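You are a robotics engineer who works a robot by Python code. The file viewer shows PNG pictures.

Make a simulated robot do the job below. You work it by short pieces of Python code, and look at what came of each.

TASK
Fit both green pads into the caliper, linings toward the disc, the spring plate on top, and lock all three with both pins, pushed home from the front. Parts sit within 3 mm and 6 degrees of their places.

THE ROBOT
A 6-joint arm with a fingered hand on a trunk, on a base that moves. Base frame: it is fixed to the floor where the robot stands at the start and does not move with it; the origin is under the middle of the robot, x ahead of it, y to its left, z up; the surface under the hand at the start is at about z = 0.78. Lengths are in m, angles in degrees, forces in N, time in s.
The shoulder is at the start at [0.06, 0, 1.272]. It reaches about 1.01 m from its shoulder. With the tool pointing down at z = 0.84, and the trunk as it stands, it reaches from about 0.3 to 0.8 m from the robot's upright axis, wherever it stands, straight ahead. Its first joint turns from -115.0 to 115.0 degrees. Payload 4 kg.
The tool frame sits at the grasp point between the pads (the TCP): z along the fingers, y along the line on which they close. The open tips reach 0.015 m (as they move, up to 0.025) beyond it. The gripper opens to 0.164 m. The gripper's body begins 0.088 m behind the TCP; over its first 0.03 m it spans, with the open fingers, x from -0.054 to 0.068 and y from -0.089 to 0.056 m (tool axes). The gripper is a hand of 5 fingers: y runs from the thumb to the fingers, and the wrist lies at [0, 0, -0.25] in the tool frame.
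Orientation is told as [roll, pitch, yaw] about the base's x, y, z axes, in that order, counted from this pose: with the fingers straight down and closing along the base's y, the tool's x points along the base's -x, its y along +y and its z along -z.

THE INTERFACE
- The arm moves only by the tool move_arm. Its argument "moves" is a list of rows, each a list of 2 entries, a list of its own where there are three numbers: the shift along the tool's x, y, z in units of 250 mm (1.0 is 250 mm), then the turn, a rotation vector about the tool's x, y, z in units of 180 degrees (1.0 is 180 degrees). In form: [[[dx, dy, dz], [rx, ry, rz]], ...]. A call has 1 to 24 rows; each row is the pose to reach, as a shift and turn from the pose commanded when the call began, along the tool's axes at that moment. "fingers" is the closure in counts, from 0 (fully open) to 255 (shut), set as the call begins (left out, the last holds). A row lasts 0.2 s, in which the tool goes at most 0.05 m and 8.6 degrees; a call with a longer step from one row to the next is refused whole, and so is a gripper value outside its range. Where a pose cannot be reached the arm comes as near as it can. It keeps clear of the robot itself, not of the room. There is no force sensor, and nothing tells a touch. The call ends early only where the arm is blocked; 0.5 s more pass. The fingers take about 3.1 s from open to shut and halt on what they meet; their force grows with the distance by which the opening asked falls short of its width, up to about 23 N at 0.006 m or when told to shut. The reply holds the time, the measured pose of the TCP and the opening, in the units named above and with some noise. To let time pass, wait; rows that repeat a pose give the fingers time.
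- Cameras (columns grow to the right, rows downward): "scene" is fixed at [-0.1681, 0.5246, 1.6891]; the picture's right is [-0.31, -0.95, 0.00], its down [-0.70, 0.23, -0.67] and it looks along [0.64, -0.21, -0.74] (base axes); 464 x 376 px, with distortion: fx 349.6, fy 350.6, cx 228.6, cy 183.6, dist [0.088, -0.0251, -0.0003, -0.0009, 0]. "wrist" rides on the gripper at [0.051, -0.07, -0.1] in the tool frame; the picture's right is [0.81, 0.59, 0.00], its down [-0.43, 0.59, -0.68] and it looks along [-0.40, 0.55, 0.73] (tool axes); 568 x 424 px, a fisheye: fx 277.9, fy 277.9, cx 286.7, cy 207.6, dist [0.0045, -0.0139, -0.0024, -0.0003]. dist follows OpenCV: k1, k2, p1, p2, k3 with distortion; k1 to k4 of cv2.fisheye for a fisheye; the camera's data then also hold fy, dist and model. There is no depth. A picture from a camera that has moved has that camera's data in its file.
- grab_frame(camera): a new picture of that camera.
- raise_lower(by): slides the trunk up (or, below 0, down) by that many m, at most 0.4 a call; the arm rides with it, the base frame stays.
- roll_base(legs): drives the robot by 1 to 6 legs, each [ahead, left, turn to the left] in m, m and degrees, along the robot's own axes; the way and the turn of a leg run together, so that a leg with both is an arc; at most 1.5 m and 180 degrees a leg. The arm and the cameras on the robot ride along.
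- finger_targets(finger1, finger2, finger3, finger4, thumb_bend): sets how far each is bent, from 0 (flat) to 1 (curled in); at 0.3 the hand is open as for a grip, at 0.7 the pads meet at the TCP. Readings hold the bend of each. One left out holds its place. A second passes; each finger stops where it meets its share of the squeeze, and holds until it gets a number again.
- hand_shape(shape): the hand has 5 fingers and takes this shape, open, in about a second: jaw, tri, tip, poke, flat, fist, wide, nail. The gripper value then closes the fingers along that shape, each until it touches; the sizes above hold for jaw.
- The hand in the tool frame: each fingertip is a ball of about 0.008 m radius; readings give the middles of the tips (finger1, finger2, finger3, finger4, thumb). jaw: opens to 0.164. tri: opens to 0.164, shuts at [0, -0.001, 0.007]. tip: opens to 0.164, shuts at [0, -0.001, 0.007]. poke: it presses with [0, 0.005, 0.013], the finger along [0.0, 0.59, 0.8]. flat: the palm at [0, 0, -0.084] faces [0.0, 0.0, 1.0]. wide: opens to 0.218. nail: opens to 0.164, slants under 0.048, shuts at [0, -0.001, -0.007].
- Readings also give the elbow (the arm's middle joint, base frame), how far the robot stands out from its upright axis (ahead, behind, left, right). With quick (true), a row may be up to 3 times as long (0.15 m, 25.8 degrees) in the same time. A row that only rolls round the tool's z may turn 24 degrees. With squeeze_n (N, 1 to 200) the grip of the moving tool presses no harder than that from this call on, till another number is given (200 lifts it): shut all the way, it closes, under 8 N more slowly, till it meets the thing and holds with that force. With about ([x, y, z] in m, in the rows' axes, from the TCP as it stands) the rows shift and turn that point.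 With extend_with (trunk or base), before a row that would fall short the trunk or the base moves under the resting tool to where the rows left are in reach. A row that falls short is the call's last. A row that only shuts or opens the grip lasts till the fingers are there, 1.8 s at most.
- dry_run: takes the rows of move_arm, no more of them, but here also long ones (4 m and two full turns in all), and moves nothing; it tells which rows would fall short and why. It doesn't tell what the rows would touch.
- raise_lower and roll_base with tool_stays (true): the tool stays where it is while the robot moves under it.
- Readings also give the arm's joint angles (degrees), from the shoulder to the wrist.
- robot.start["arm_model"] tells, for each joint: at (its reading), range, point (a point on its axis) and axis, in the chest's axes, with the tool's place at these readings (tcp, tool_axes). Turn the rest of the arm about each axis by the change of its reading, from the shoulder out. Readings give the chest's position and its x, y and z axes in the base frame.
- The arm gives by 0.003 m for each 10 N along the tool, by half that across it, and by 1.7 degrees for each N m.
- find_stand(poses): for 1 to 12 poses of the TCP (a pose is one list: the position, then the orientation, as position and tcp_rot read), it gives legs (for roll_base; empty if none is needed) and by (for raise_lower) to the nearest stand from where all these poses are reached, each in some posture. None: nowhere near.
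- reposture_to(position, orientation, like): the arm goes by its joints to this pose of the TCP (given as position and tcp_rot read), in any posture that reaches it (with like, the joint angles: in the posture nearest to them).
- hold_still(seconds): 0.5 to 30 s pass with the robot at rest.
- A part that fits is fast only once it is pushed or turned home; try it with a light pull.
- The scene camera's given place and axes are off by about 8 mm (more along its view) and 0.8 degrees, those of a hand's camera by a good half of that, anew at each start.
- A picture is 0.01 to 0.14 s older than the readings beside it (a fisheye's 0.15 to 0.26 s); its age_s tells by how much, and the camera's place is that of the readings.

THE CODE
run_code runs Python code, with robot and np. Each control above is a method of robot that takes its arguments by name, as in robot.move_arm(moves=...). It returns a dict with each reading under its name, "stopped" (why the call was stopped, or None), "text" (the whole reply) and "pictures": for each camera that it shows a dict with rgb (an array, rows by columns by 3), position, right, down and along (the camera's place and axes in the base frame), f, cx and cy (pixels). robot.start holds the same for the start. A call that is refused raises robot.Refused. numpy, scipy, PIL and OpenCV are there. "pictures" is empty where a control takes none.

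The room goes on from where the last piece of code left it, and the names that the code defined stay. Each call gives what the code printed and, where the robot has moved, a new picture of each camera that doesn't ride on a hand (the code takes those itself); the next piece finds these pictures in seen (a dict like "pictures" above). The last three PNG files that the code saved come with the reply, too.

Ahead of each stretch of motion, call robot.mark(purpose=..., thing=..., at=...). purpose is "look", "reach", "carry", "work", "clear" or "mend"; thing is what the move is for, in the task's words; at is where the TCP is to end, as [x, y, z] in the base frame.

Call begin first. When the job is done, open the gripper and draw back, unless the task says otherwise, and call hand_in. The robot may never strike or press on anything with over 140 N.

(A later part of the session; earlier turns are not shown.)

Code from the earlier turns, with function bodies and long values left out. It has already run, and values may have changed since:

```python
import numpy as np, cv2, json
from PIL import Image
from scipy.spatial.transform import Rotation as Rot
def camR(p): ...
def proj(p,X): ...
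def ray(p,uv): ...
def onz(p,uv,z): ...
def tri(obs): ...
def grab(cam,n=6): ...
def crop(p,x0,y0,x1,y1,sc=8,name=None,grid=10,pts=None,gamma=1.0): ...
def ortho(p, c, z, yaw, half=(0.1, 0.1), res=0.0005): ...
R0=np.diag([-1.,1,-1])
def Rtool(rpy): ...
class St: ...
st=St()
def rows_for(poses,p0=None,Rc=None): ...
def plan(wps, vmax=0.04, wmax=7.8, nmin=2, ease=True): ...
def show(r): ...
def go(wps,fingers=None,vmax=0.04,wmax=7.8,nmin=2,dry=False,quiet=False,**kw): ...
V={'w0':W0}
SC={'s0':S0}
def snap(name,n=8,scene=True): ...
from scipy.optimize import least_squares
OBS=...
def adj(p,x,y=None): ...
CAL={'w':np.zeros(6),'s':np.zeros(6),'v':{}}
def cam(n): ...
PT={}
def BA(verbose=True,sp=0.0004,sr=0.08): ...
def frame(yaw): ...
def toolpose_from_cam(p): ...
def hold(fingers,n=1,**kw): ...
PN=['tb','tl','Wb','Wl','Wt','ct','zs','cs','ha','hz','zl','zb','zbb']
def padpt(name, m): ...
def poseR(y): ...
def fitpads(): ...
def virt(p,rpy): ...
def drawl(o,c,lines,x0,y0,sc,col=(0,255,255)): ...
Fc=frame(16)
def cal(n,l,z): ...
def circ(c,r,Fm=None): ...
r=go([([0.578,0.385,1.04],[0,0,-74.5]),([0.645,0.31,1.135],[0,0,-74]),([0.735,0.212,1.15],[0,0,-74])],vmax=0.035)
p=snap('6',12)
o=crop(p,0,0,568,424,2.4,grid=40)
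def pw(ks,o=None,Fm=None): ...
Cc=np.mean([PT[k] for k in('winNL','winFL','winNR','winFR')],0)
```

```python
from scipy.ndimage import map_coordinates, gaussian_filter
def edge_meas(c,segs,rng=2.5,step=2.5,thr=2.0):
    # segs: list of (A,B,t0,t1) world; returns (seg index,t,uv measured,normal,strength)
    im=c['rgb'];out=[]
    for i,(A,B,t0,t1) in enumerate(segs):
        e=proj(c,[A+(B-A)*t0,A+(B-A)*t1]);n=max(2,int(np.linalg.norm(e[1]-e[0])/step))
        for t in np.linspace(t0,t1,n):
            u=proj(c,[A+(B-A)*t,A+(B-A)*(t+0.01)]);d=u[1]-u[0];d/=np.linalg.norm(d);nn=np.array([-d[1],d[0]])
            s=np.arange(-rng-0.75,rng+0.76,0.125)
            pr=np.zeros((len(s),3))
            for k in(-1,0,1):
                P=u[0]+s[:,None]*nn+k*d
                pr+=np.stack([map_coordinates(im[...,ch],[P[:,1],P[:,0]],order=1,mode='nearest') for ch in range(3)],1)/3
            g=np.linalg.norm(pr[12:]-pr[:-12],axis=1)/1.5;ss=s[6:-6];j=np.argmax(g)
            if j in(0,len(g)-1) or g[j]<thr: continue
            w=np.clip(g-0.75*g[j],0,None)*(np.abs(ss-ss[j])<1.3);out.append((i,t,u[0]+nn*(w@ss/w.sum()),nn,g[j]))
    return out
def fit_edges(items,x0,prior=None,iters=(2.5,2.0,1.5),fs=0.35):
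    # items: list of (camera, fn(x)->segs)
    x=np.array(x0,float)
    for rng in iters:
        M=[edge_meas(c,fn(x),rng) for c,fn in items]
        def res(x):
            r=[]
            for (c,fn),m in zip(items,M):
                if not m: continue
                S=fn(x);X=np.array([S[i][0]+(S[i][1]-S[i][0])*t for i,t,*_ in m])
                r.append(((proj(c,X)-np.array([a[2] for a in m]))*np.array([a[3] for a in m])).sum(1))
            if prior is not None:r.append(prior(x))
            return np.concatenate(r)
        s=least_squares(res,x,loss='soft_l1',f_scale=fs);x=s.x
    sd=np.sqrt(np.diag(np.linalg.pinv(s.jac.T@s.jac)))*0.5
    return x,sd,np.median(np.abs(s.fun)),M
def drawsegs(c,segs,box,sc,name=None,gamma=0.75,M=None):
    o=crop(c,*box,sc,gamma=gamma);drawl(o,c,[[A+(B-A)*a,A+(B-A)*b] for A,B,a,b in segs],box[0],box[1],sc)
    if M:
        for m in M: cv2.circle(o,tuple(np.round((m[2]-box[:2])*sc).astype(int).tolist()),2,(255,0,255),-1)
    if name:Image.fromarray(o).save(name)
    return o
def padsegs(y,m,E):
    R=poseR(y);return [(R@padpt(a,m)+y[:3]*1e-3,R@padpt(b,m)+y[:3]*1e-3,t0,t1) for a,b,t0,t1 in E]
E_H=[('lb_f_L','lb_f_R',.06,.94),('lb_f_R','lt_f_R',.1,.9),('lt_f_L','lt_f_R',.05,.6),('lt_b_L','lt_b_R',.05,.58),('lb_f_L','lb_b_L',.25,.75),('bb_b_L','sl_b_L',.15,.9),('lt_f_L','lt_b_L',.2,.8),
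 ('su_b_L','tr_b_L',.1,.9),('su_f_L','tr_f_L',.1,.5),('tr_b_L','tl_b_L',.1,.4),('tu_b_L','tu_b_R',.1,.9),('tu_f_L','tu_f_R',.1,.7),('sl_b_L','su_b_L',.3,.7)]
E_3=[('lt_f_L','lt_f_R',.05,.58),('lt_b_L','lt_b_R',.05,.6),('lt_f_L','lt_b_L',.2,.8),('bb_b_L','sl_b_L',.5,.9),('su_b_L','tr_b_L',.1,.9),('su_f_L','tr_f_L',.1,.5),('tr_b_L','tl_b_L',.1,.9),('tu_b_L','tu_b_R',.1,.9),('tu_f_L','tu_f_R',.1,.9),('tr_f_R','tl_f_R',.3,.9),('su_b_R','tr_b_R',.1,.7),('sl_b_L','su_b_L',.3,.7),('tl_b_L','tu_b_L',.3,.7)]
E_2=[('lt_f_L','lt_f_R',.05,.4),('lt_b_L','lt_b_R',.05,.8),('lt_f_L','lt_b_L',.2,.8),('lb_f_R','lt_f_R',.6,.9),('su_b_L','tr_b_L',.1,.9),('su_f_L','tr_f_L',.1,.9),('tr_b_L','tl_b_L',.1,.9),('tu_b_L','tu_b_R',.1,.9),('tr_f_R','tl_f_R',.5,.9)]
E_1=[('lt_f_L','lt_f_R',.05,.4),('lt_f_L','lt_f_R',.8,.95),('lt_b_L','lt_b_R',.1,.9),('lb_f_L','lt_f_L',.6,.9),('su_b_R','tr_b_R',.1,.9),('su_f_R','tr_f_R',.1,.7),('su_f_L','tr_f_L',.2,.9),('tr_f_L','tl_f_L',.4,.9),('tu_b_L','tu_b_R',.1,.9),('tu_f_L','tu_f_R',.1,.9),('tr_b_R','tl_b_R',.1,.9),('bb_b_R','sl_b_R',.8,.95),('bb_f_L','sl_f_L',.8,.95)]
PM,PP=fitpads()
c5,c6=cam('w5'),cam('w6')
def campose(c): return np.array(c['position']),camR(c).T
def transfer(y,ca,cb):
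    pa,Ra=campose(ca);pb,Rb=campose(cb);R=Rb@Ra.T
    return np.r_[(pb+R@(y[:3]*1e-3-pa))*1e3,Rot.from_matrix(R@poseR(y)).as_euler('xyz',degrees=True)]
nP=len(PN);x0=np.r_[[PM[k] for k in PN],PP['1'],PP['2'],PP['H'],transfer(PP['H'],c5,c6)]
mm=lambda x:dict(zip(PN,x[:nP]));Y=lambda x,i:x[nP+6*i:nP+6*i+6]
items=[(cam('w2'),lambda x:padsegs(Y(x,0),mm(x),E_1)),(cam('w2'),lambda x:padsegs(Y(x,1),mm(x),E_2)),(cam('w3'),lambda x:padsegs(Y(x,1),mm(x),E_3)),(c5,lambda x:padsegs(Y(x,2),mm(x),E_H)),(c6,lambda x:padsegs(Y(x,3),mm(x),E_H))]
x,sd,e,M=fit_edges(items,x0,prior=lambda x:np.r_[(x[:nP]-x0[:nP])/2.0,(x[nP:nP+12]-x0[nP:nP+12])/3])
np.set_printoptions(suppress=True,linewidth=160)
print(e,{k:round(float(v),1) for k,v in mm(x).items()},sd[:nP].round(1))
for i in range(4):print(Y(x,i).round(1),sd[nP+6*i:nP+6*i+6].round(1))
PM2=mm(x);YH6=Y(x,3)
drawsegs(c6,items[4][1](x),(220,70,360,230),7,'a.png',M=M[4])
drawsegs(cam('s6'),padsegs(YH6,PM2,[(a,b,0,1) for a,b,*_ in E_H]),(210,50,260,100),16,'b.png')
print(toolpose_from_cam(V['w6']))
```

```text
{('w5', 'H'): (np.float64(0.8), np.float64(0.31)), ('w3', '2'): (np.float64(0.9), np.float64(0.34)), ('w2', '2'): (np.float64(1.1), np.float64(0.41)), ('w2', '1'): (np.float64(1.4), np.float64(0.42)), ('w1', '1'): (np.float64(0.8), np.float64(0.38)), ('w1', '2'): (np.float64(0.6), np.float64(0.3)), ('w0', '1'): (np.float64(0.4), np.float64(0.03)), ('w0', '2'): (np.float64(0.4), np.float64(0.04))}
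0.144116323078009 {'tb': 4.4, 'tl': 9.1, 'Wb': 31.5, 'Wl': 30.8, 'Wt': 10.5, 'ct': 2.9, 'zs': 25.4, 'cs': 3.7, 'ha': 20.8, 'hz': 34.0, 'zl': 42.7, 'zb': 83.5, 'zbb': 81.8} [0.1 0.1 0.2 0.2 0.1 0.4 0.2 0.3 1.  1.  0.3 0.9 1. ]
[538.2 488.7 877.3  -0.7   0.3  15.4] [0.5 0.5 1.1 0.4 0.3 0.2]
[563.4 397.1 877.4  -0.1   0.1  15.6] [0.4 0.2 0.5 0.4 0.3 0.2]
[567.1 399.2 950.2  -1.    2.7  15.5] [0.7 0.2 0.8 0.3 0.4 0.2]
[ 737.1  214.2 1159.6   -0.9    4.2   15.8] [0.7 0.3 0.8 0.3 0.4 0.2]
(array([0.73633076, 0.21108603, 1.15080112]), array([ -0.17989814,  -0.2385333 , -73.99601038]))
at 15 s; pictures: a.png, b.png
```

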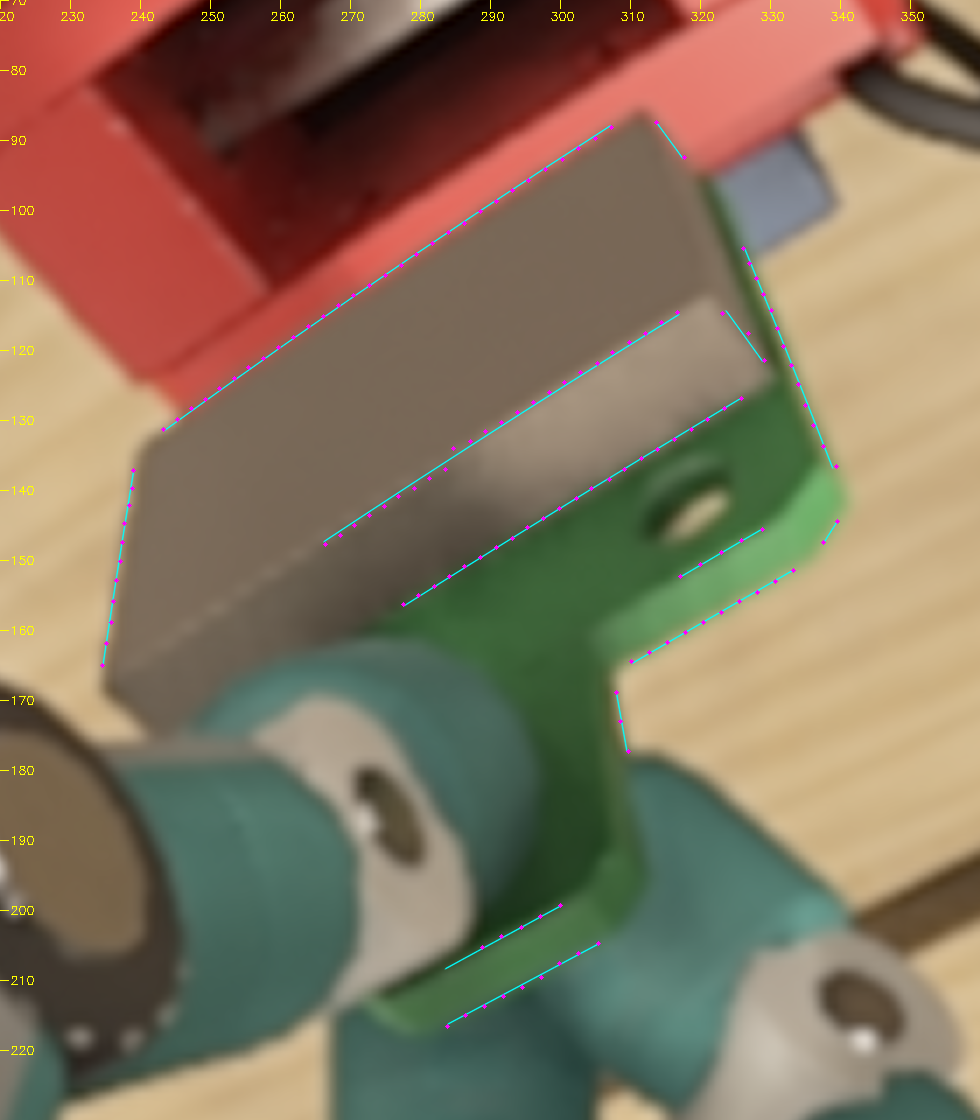

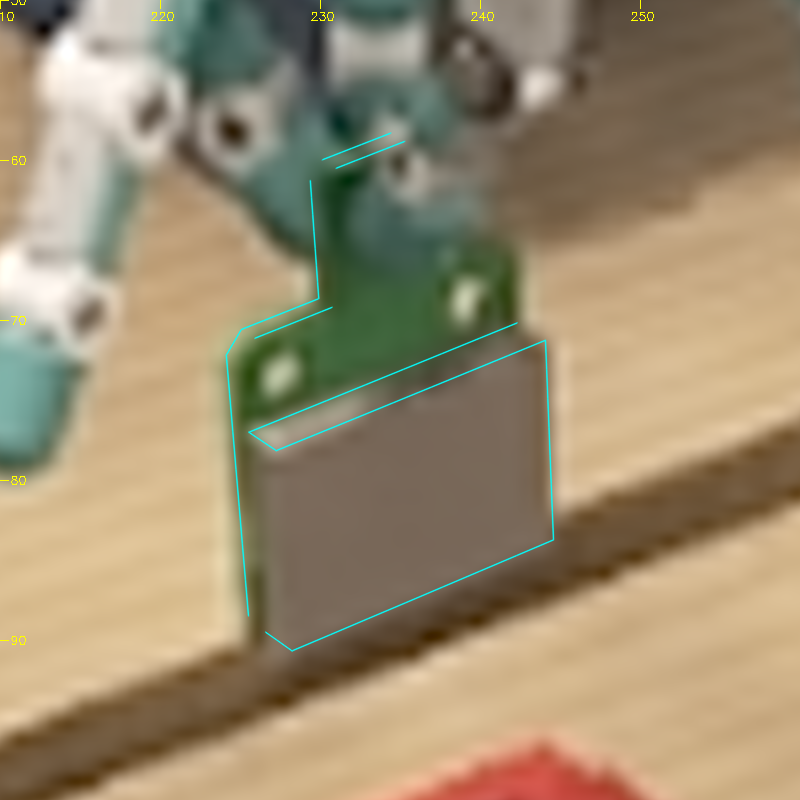

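```python
Fc=frame(15.4)
def on_n(c,uv,n):
    r=ray(c,uv);o=np.array(c['position']);N=Fc[:,0];t=(n*1e-3-(o-Cc)@N)/(r@N);return ((o+r*t[:,None])-Cc)@Fc*1e3
print(on_n(c6,[(300.5,52.8),(285,63),(270,73.7)],0).round(1))
zz=on_n(c6,[(285,63)],0)[0,2];print(((onz(c6,[(282,58.3),(287.7,67.2)],Cc[2]+zz*1e-3)-Cc)@Fc*1e3).round(1))
def toolnow(v):
    # measured tool pose that goes with calibrated view v
    c=dict(V[v]);y=CAL['v'].get(v)
    if y is not None:c=adj(c,np.zeros(6),y)
    p,e=toolpose_from_cam(c);return p,Rtool(e)
def tool_for(ypart,v,ptarget,Rtarget):
    p,R=toolnow(v);D=Rtarget@poseR(ypart).T
    return ptarget+D@(p-ypart[:3]*1e-3),Rot.from_matrix(D@R@R0).as_euler('xyz',degrees=True)
pT,eT=tool_for(YH6,'w6',cal(15.8,0,86+9),Fc);print(pT,eT)
r=go([(pT,eT)],vmax=0.015,wmax=2);print(r['fingertips'])
p=snap('7',12);print(toolpose_from_cam(p))
crop(p,180,10,380,230,5,'b.png',gamma=0.7)
```

```text
[[  0.   28.6 -27.1]
 [ -0.   10.6 -26.6]
 [ -0.   -7.1 -24.3]]
[[ -5.6  11.1 -26.6]
 [  5.   10.2 -26.6]]
[0.7305119  0.20958988 1.09506979] [  4.04630303   0.73369174 -74.45929959]
{'t': 16.0, 'position': [0.7304, 0.2089, 1.0954], 'tcp_rot': [4.1, 0.6, -74.4], 'grip_width': 0.0001, 'stopped': None, 'joint angles': [-17.0, 49.5, 0.0, 63.8, 0.7, 62.5, 1.1], 'chest position': [0.0032, 0.0019, 1.2718]}
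meas-cmd mm [-0.1 -0.7  0.3]
[[0.0999, -0.0333, -0.0004], [0.005, 0.0087, 0.0084], [-0.0064, 0.0086, 0.0083], [-0.0909, -0.0289, 0.0051], [-0.0003, -0.0061, 0.0049]]
(array([0.72964569, 0.20919114, 1.09576648]), array([  3.97726443,   0.71689181, -74.31621384]))
at 16 s; pictures: scene, b.png
```

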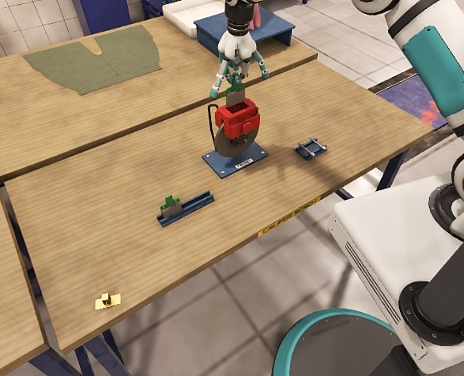

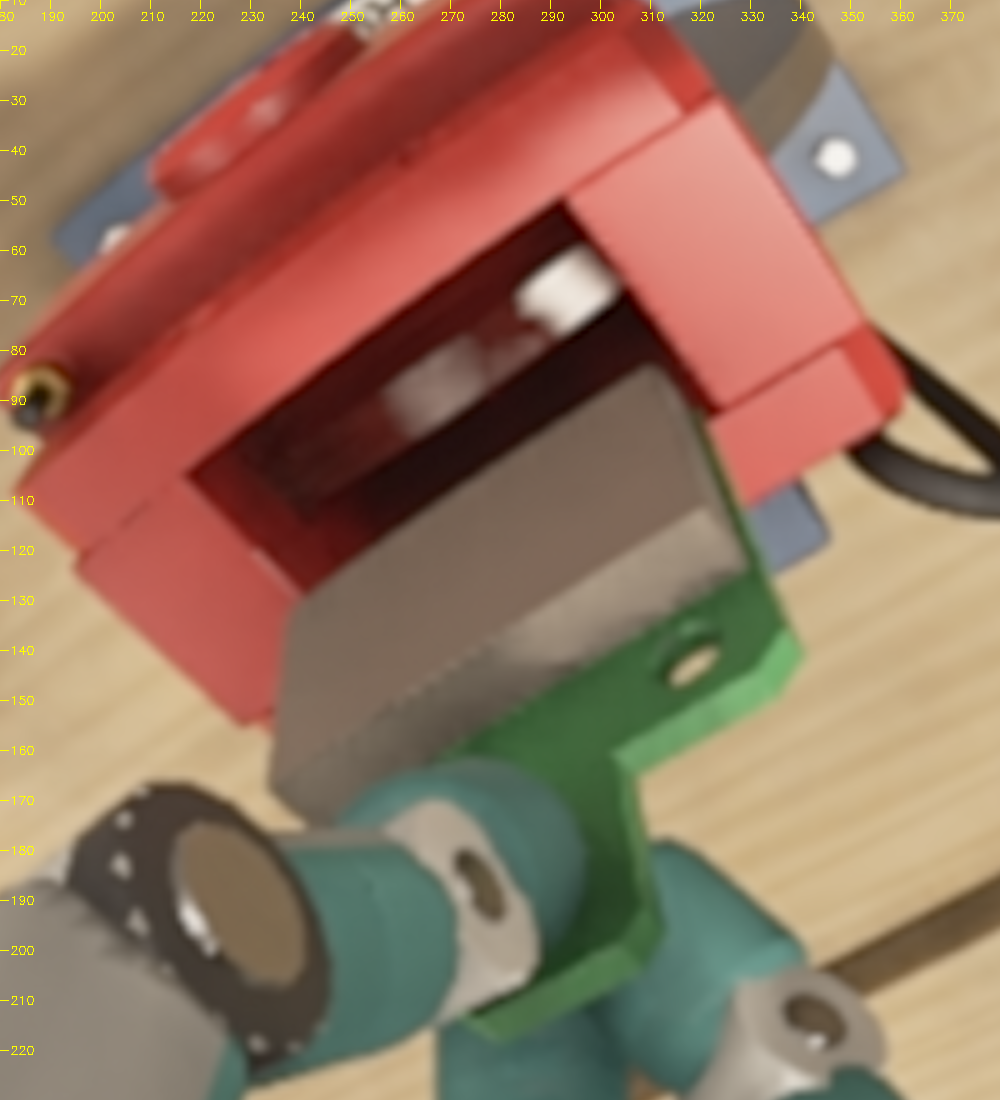

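```python
WIN=dict(n=19.2,l=33.1)
def winsegs(y,E,w=None):
    w=WIN if w is None else w
    R=poseR(y);P={k:R@np.array([sn*w['n'],sl*w['l'],0])*1e-3+y[:3]*1e-3 for k,(sn,sl) in dict(NL=(-1,1),NR=(-1,-1),FL=(1,1),FR=(1,-1)).items()}
    return [(P[a],P[b],t0,t1) for a,b,t0,t1 in E]
OBS['winNL']['w7']=(293,49.6);OBS['winFL']['w7']=(324.5,92.5);OBS['winNR']['w7']=(217.3,104.6);OBS['boltFL']['w7']=(347.3,41.7);OBS['cornerFL']['w7']=(361.3,44.3)
BA(False)
Cc=np.mean([PT[k] for k in('winNL','winFL','winNR','winFR')],0);print(Cc);pw(['winNL','winFL','winNR','winFR'])
c7=cam('w7');c6=cam('w6')
Ew6=[('NL','NR',.05,.95),('NL','FL',.08,.92),('FL','FR',.05,.95),('NR','FR',.08,.92)];Ew7=[('NL','NR',.05,.95),('NL','FL',.08,.92),('NR','FR',.08,.55)]
x0=np.r_[Cc*1e3,15.4,19.2,33.1]
yw=lambda x:np.r_[x[:3],0,0,x[3]]
x,sd,e,M=fit_edges([(c6,lambda x:winsegs(yw(x),Ew6,dict(n=x[4],l=x[5]))),(c7,lambda x:winsegs(yw(x),Ew7,dict(n=x[4],l=x[5])))],x0,prior=lambda x:(x[2:3]-x0[2:3])/0.2)
print(x.round(2),sd.round(2),e);XW=x;WIN=dict(n=x[4],l=x[5])
def fitheld(c,y0,E=E_H,m=None):
    m=PM2 if m is None else m
    y,sd,e,M=fit_edges([(c,lambda y:padsegs(y,m,E))],y0,iters=(3.5,2.5,2,1.5));return y,sd,e,M
YH7,sd,e,M=fitheld(c7,transfer(YH6,c6,c7));print(YH7.round(1),sd.round(1),e)
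Cc=XW[:3]*1e-3;Fc=frame(XW[3])
def padrep(y,m=None):
    m=PM2 if m is None else m
    R=poseR(y)
    for nm,q in dict(top=[0,0,0],botbackL=[m['tb']/2,m['Wb'],-84],botbackR=[m['tb']/2,-m['Wb'],-84],botlinL=[-m['tb']/2-m['tl'],m['Wl'],-m['zb']],botlinR=[-m['tb']/2-m['tl'],-m['Wl'],-m['zb']],holeL=[0,m['ha'],-m['hz']],holeR=[0,-m['ha'],-m['hz']]).items():
        print(nm,(Fc.T@(R@np.array(q)+y[:3]-Cc*1e3)).round(1),end='; ')
    print()
padrep(YH7)
drawsegs(c7,padsegs(YH7,PM2,E_H)+winsegs(yw(XW),Ew6),(200,40,360,230),6,'a.png',M=M[0])
```

```text
wrist [ 1.   0.5 -0.7] [ 0.13  0.1  -0.15] +- [1.4 2.6 2.7] [0.13 0.2  0.13] scene [0.1 8.8 8.9] [ 0.02  0.27 -1.04]
[0.71550006 0.20793633 1.00735551]
winNL [-19.2  33.2   0.2]
winFL [19.5 33.1 -0.1]
winNR [-19.4 -33.2  -0.5]
winFR [ 19.2 -33.1   0.3]
[ 715.57  207.96 1007.32   15.35   19.89   33.19] [0.07 0.08 0.11 0.18 0.06 0.08] 0.19384332322233053
[ 731.9  211.9 1103.2   -0.     2.3   15.4] [0.3 0.2 0.4 0.2 0.2 0.2] 0.16429281555828953
top [16.8 -0.6 95.8]; botbackL [15.6 30.9 11.8]; botbackR [ 15.6 -32.1  11.8]; botlinL [ 2.1 30.2 12.9]; botlinR [  2.2 -31.3  12.9]; holeL [15.4 20.3 61.9]; holeR [ 15.4 -21.4  61.9];
at 16 s; pictures: a.png
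```

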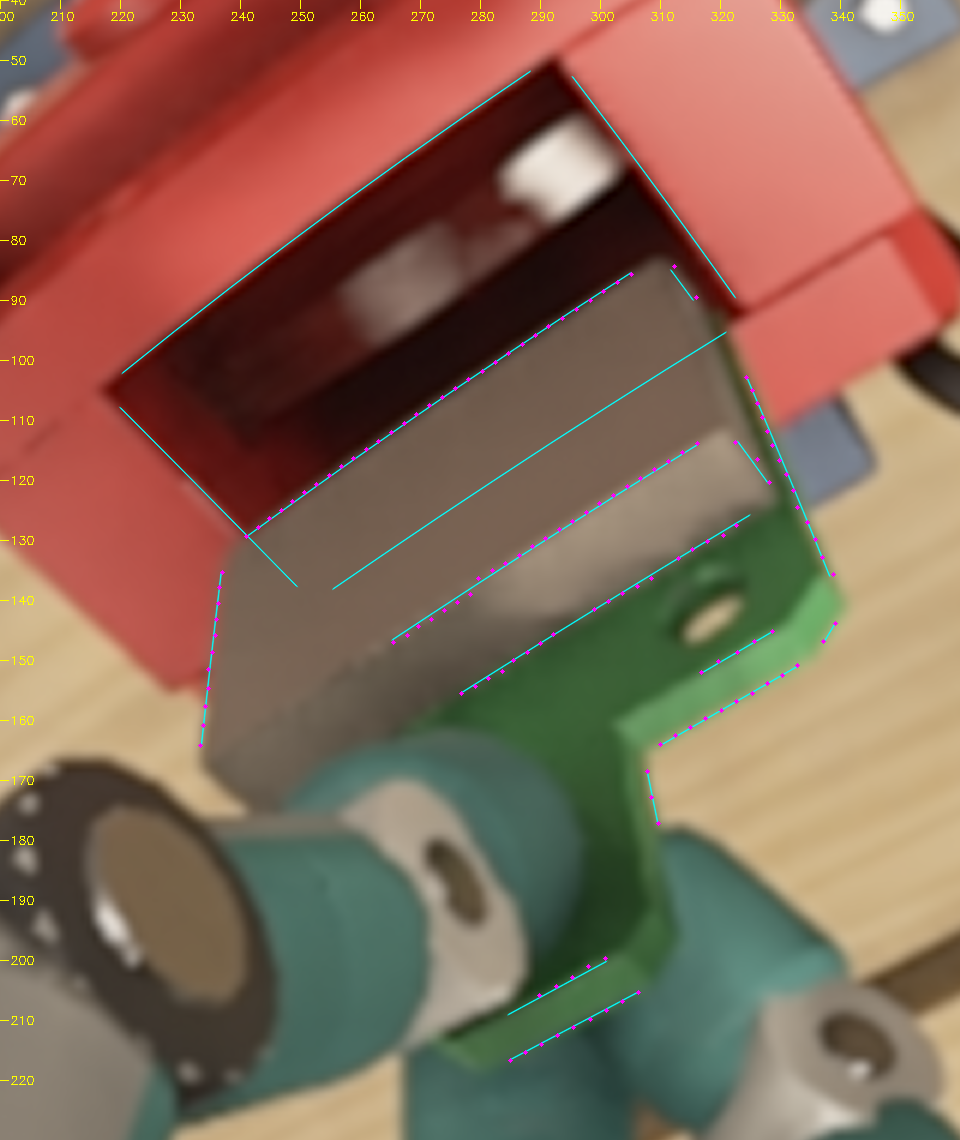

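```python
def rot_about(p,rpy,axis,deg,piv):
    D=Rot.from_rotvec(np.array(axis)*np.radians(deg)).as_matrix()
    return piv+D@(np.array(p)-piv),Rot.from_matrix(D@Rtool(rpy)@R0).as_euler('xyz',degrees=True)
d1=Fc@np.array([0.2,0.6,-20])*1e-3
pA=st.p+d1;eA=st.rpy.copy()
piv=YH7[:3]*1e-3+poseR(YH7)@np.array([0,0,-0.015])+d1
pB,eB=rot_about(pA,eA,Fc[:,1],-5.5,piv);pB=pB+Fc@np.array([0.6,0,-9])*1e-3;print(pB,eB)
r=go([(pA,eA),(pB,eB)],vmax=0.007,wmax=1.5);print(r['fingertips'])
p=snap('8',12);print(toolpose_from_cam(p))
def fitboth(v,y0,Ep,Ew,box=(190,30,360,230),name='a.png',rng=(4,3,2,1.5)):
    # camera correction from the window edges, then the pad
    c=cam(v);base=dict(c)
    def shifted(x):return winsegs(np.r_[XW[:3]+x[:3],0,0,XW[3]],Ew)
    x,sd,e,Mw=fit_edges([(c,shifted)],np.zeros(3),prior=lambda x:x/np.array([1,1,0.25]))
    print('window shift',(Fc.T@x).round(1),round(e,2))
    c['position']=c['position']-x*1e-3
    y,sd,e,M=fit_edges([(c,lambda y:padsegs(y,PM2,Ep))],y0,iters=rng);print(y.round(1),sd.round(1),round(e,2));padrep(y)
    drawsegs(c,padsegs(y,PM2,Ep)+winsegs(yw(XW),Ew),box,6,name,M=M[0]+Mw[0])
    return y,c
c8=cam('w8');y0=transfer(YH7,c7,c8)
YH8,c8=fitboth('w8',y0,E_H,[('NL','NR',.05,.95),('NL','FL',.08,.85),('NR','FR',.08,.45)],rng=(6,4,3,2,1.5))
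```

```text
[0.73049314 0.21020693 1.06590906] [  9.54669925   0.7121995  -74.3898453 ]
{'t': 18.1, 'position': [0.7307, 0.209, 1.0669], 'tcp_rot': [9.5, 0.8, -74.4], 'grip_width': 0.0001, 'stopped': None, 'joint angles': [-17.0, 47.7, 0.0, 71.8, 0.8, 50.9, 1.0], 'chest position': [0.0032, 0.0019, 1.2718]}
meas-cmd mm [ 0.2 -1.2  1. ]
[[0.0999, -0.0333, -0.0004], [0.0055, 0.009, 0.0075], [-0.0062, 0.0088, 0.0079], [-0.0909, -0.0289, 0.0051], [-0.0004, -0.0042, 0.0054]]
(array([0.73018437, 0.20926166, 1.06634425]), array([  9.34141398,   0.84391294, -74.21788604]))
window shift [-0.3 -0.1  0.1] 0.09
[ 732.3  212.1 1074.2    0.4    0.9   15.5] [0.3 0.2 0.3 0.2 0.2 0.2] 0.13
top [17.2 -0.5 66.8]; botbackL [ 18.   31.7 -17. ]; botbackR [ 18.2 -31.4 -17.4]; botlinL [  4.6  30.8 -16.3]; botlinR [  4.7 -30.7 -16.7]; holeL [16.6 20.6 33. ]; holeR [ 16.7 -21.1  32.7];
at 18 s; pictures: scene, a.png
```

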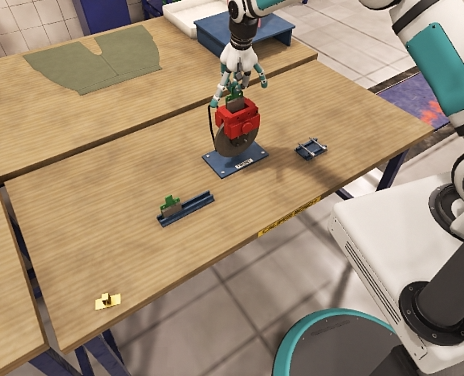

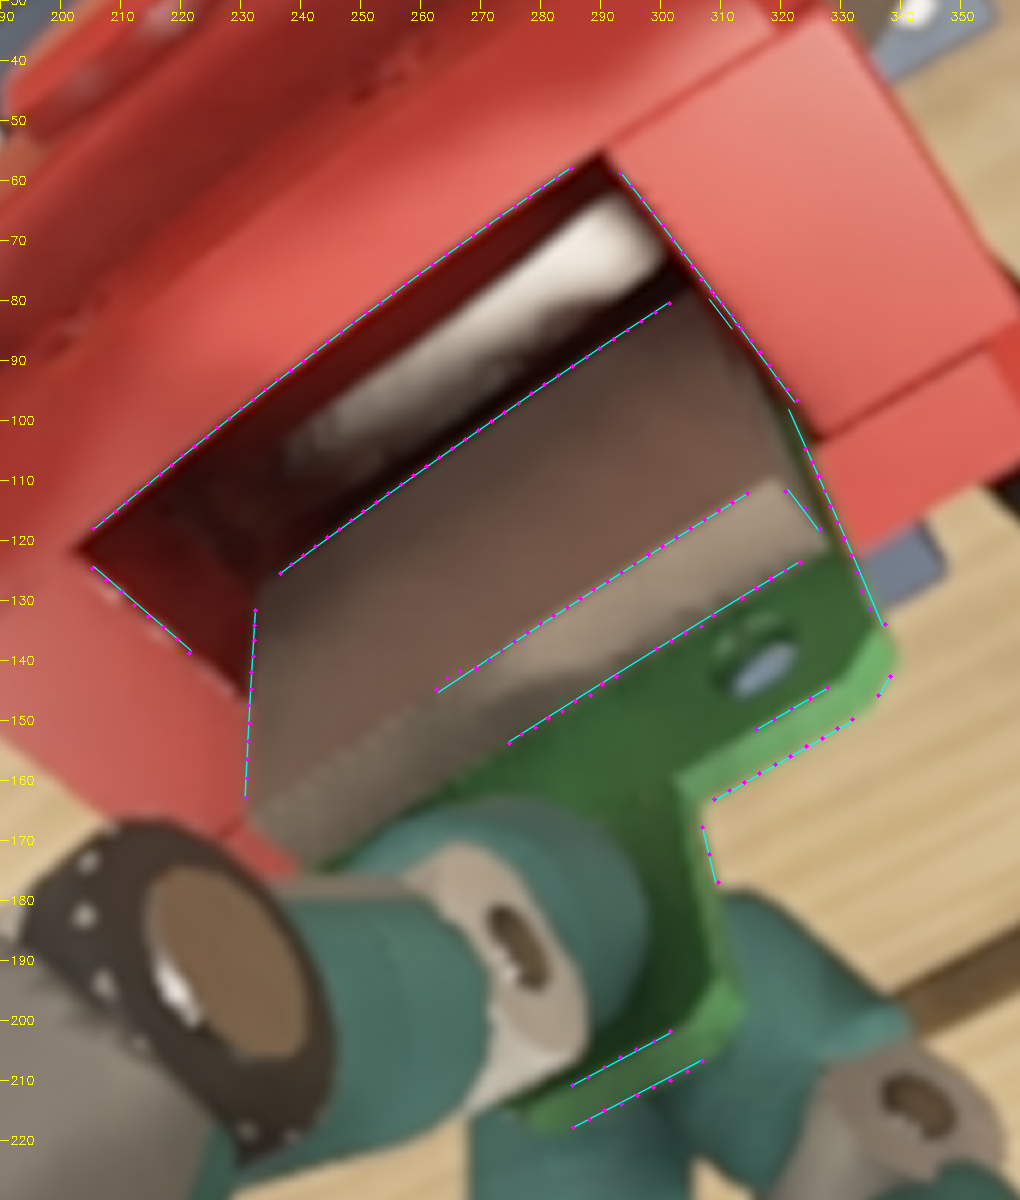

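```python
def discsegs(x,rngs):
    # x: n_near,n_far,ztop ; radius 0.1
    out=[]
    for side,l0,l1 in rngs:
        ls=np.linspace(l0,l1,5);P=[cal(x[side],l,x[2]-(x[3]-np.sqrt(x[3]**2-l*l))) for l in ls]
        out+=[(P[i],P[i+1],0.1,0.9) for i in range(4)]
    return out
it=[(c6,lambda x:discsegs(x,[(0,0,25),(1,-15,25)])),(c7,lambda x:discsegs(x,[(0,15,26),(1,15,26),(1,-8,5)])),(c8,lambda x:discsegs(x,[(0,-10,25),(1,12,25),(1,-12,0)]))]
x,sd,e,M=fit_edges(it,[-5,5,-26,100],prior=lambda x:(x[3:]-100)/5,iters=(4,3,2,1.5));print(x.round(2),sd.round(2),e)
a=drawsegs(c6,it[0][1](x),(240,35,320,100),8,M=M[0]);b=drawsegs(c8,it[2][1](x),(225,50,305,115),8,M=M[2])
Image.fromarray(np.hstack([a,b])).save('a.png')
drawsegs(cam('s8'),padsegs(YH8,PM2,[(a,b,0,1) for a,b,*_ in E_H])+winsegs(yw(XW),Ew6),(205,65,265,125),14,'b.png')
```

```text
[ -4.73   5.3  -24.86  99.23] [0.24 0.27 0.71 2.81] 0.1986972413108289
at 18 s; pictures: a.png, b.png
```

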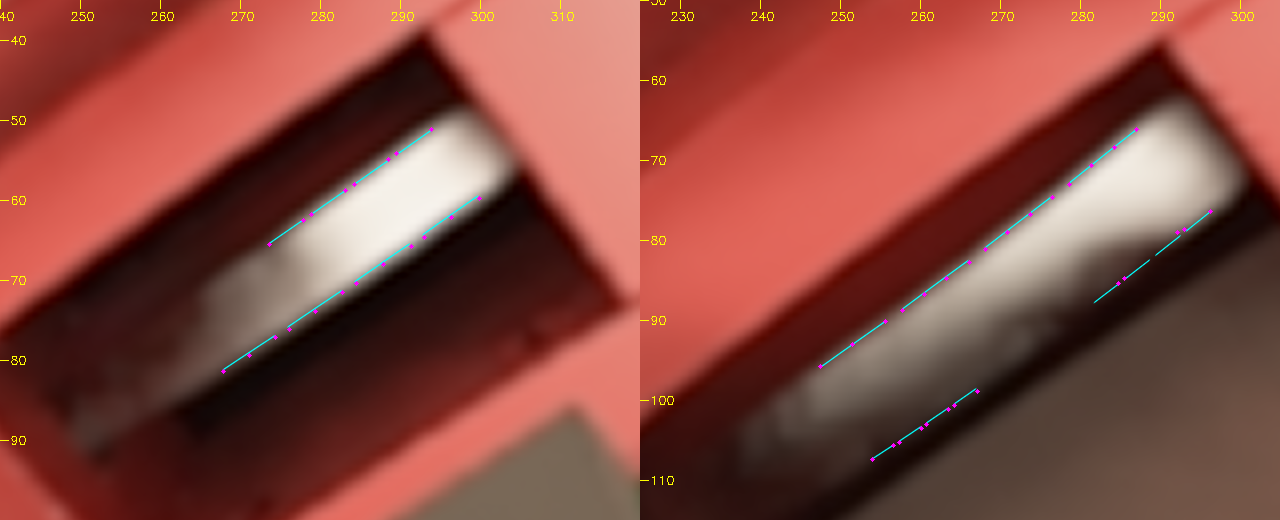

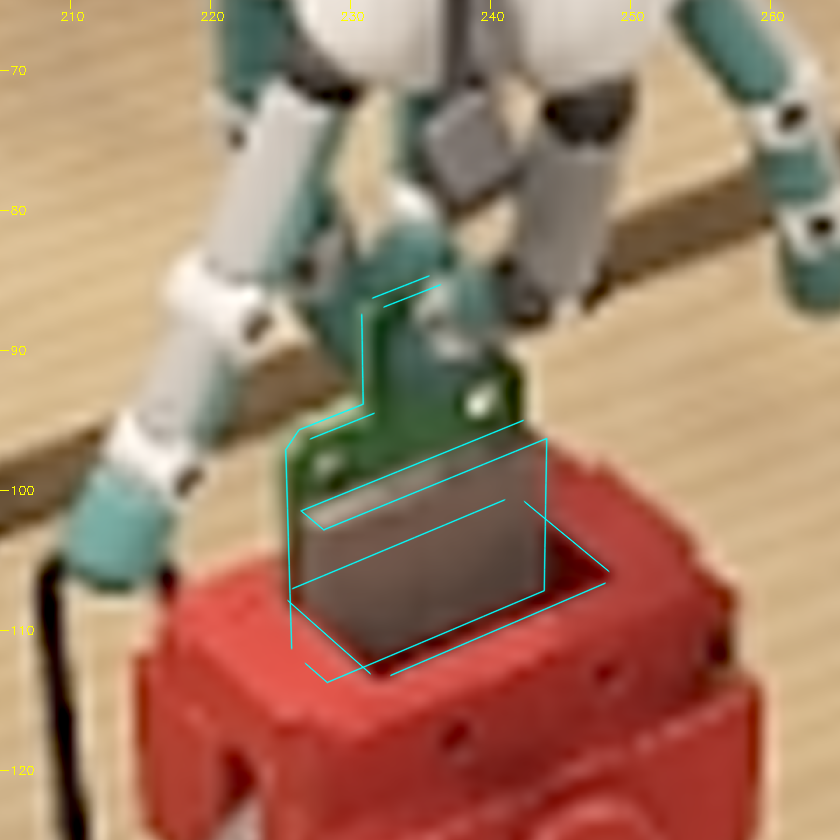

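```python
piv=YH8[:3]*1e-3+poseR(YH8)@np.array([0,0,-0.015])
pA,eA=rot_about(st.p,st.rpy,Fc[:,1],-3,piv);pA=pA+Fc@np.array([0.3,0.3,-4])*1e-3
pB=pA+[0,0,-0.014]
r=go([(pA,eA),(pB,eA)],vmax=0.004,wmax=1.2);print(r['fingertips'])
p=snap('9',12);print(toolpose_from_cam(p))
c9=cam('w9');y0=YH8.copy();y0[2]-=18;y0[4]=0
E_H2=[('lb_f_L','lb_f_R',.2,.94)]+E_H[1:4]+[('bb_b_L','sl_b_L',.55,.9)]+E_H[6:]
YH9,c9=fitboth('w9',y0,E_H2,[('NL','NR',.05,.95),('NL','FL',.08,.85),('NR','FR',.08,.45)],rng=(5,4,3,2,1.5))
```

```text
{'t': 20.1, 'position': [0.7306, 0.2085, 1.0483], 'tcp_rot': [12.2, 0.7, -74.1], 'grip_width': 0.0002, 'stopped': None, 'joint angles': [-17.1, 47.3, 0.0, 75.8, 0.7, 44.7, 1.0], 'chest position': [0.0032, 0.0019, 1.2717]}
meas-cmd mm [ 0.2 -2.   0.5]
[[0.0999, -0.0333, -0.0004], [0.0055, 0.009, 0.0075], [-0.0062, 0.0088, 0.0079], [-0.0909, -0.0289, 0.0051], [-0.0004, -0.0042, 0.0054]]
(array([0.73043023, 0.20914036, 1.04855777]), array([ 12.06579755,   0.78211878, -74.20286629]))
window shift [ 0.3 -0.2  0.1] 0.08
[ 725.9  212.9 1059.1   -2.8   -5.6   13.7] [0.6 0.2 0.6 0.3 0.3 0.3] 0.55
top [11.3  2.1 51.8]; botbackL [ 22.7  29.1 -33. ]; botbackR [ 20.5 -33.8 -29.9]; botlinL [  9.2  28.8 -33.8]; botlinR [  7.1 -32.6 -30.8]; holeL [15.3 21.1 17. ]; holeR [ 13.8 -20.5  19. ];
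at 20 s; pictures: scene, a.png
```

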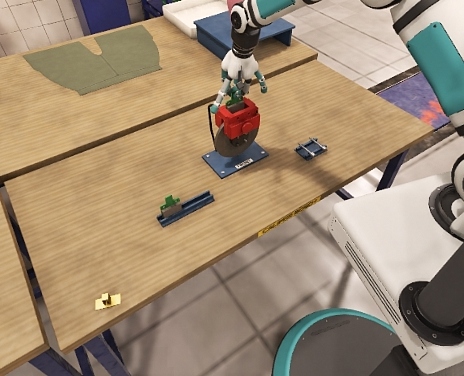

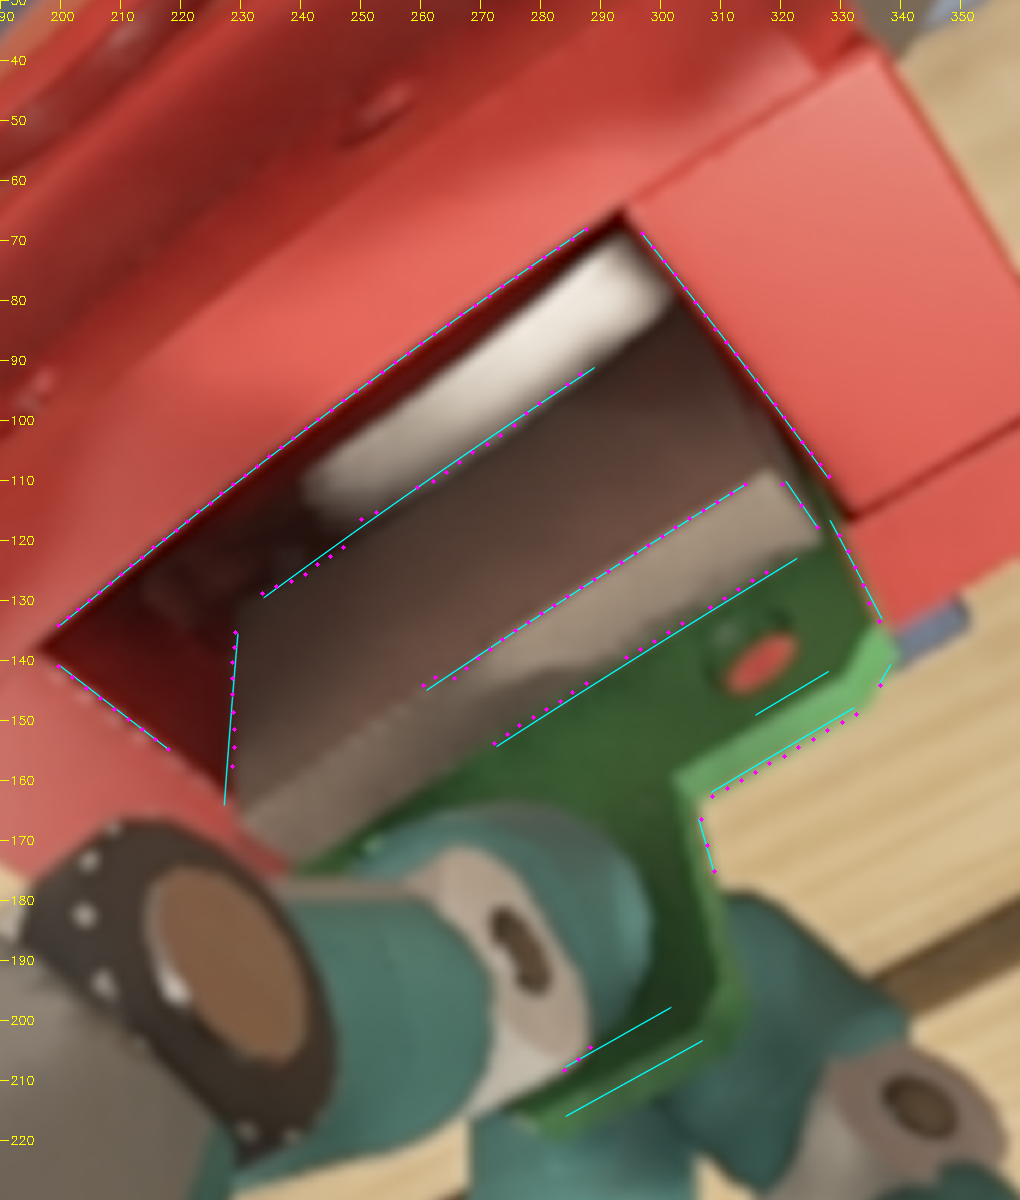

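```python
r=go([(st.p+Fc@np.array([0,0.3,-23.5])*1e-3,st.rpy)],vmax=0.007);print(r['fingertips'])
p=snap('10',12)
E_T=[('lt_f_L','lt_f_R',.05,.6),('lt_b_L','lt_b_R',.05,.55),('lt_f_L','lt_b_L',.2,.8),('su_b_L','tr_b_L',.1,.9),('su_f_L','tr_f_L',.1,.9),('tr_b_L','tl_b_L',.1,.4),('tu_b_L','tu_b_R',.1,.9),('tu_f_L','tu_f_R',.1,.6),('sl_b_L','su_b_L',.3,.7),('sl_f_L','sl_b_L',.2,.8),('lb_f_R','lt_f_R',.6,.9)]
y0=YH8.copy();y0[2]-=41.5;y0[4]=0
YH10,c10=fitboth('w10',y0,E_T,[('NL','NR',.05,.95),('NL','FL',.08,.85),('NR','FR',.08,.3)],box=(170,50,360,230),rng=(3,2,1.5))
```

```text
{'t': 21.3, 'position': [0.7292, 0.2106, 1.0248], 'tcp_rot': [12.2, 0.7, -74.1], 'grip_width': 0.0002, 'stopped': None, 'joint angles': [-17.1, 49.4, 0.0, 75.7, 0.7, 42.7, 1.0], 'chest position': [0.0023, 0.0021, 1.2714]}
meas-cmd mm [-1.1 -0.2  0.5]
[[0.0999, -0.0333, -0.0004], [0.0055, 0.009, 0.0075], [-0.0062, 0.0088, 0.0079], [-0.0909, -0.0289, 0.0051], [-0.0004, -0.0042, 0.0054]]
window shift [-0.2  0.2 -0.3] 0.25
[ 729.2  212.5 1034.6   -0.5   -0.    15.1] [0.6 0.3 0.5 0.4 0.4 0.3] 0.11
top [14.4  0.8 27.3]; botbackL [ 16.8  31.6 -57. ]; botbackR [ 16.5 -31.5 -56.4]; botlinL [  3.3  30.9 -56.5]; botlinR [  3.  -30.6 -55.9]; holeL [14.5 21.3 -6.9]; holeR [ 14.3 -20.4  -6.6];
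at 21 s; pictures: scene, a.png
```

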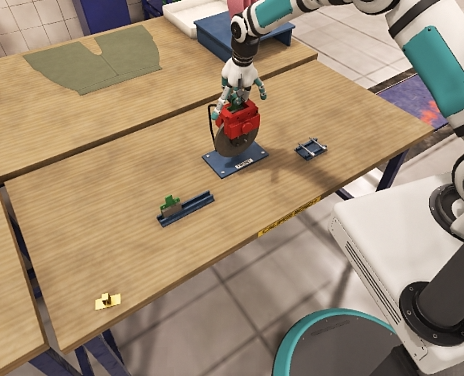

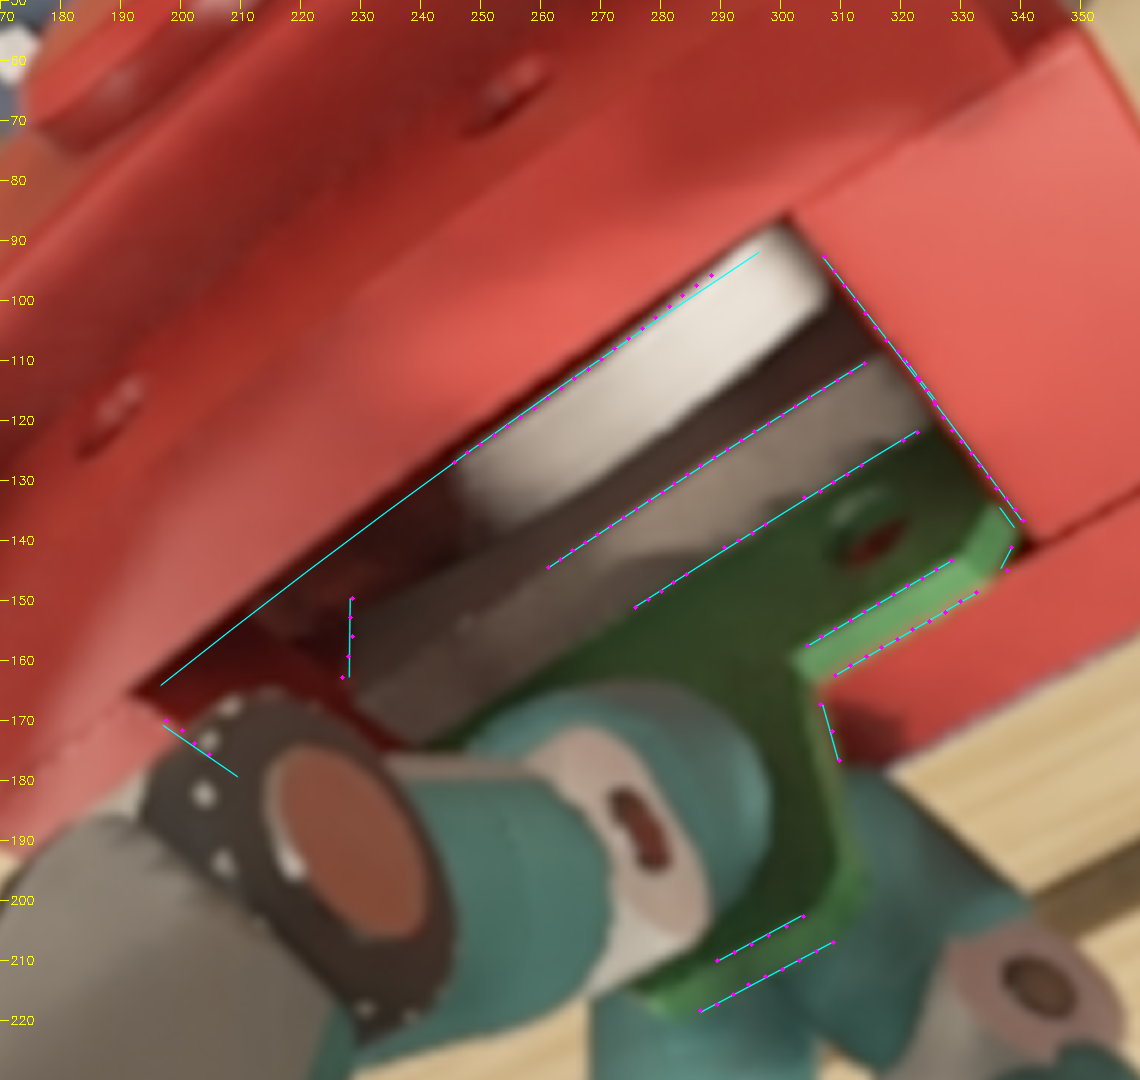

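```python
robot.mark(purpose='clear',thing='green pad',at=[0.715,0.215,1.085])
r=hold(212)
p=snap('11',10)
r=go([(st.p+np.array([-0.002,0,0.03]),[9,0.5,-74]),([0.715,0.215,1.085],[3,0,-68])],vmax=0.025,wmax=5)
p=snap('12',12)
crop(V['w11'],150,30,380,240,5,'a.png',gamma=0.7)
crop(V['w12'],150,20,380,230,5,'b.png',gamma=0.7)
```

```text
{'t': 23.0, 'position': [0.7297, 0.2104, 1.0247], 'tcp_rot': [12.3, 0.7, -74.1], 'grip_width': 0.0264, 'stopped': None, 'joint angles': [-17.1, 49.3, 0.0, 75.8, 0.7, 42.5, 0.9], 'chest position': [0.0027, 0.0022, 1.2714]}
[[0.1089, -0.036, -0.0087], [0.0128, 0.0184, 0.0071], [-0.0135, 0.0174, 0.0066], [-0.1119, -0.0358, -0.0111], [0.0001, -0.0219, 0.0063]] [0.06, 0.63, 0.63, 0.0, 0.63]
{'t': 24.3, 'position': [0.714, 0.2151, 1.0863], 'tcp_rot': [2.9, -0.1, -67.7], 'grip_width': 0.0264, 'stopped': None, 'joint angles': [-17.9, 48.7, 0.0, 66.8, 0.3, 61.5, -4.4], 'chest position': [0.0026, 0.0023, 1.2714]}
meas-cmd mm [-1.   0.1  1.3]
at 24 s; pictures: scene, a.png, b.png
```

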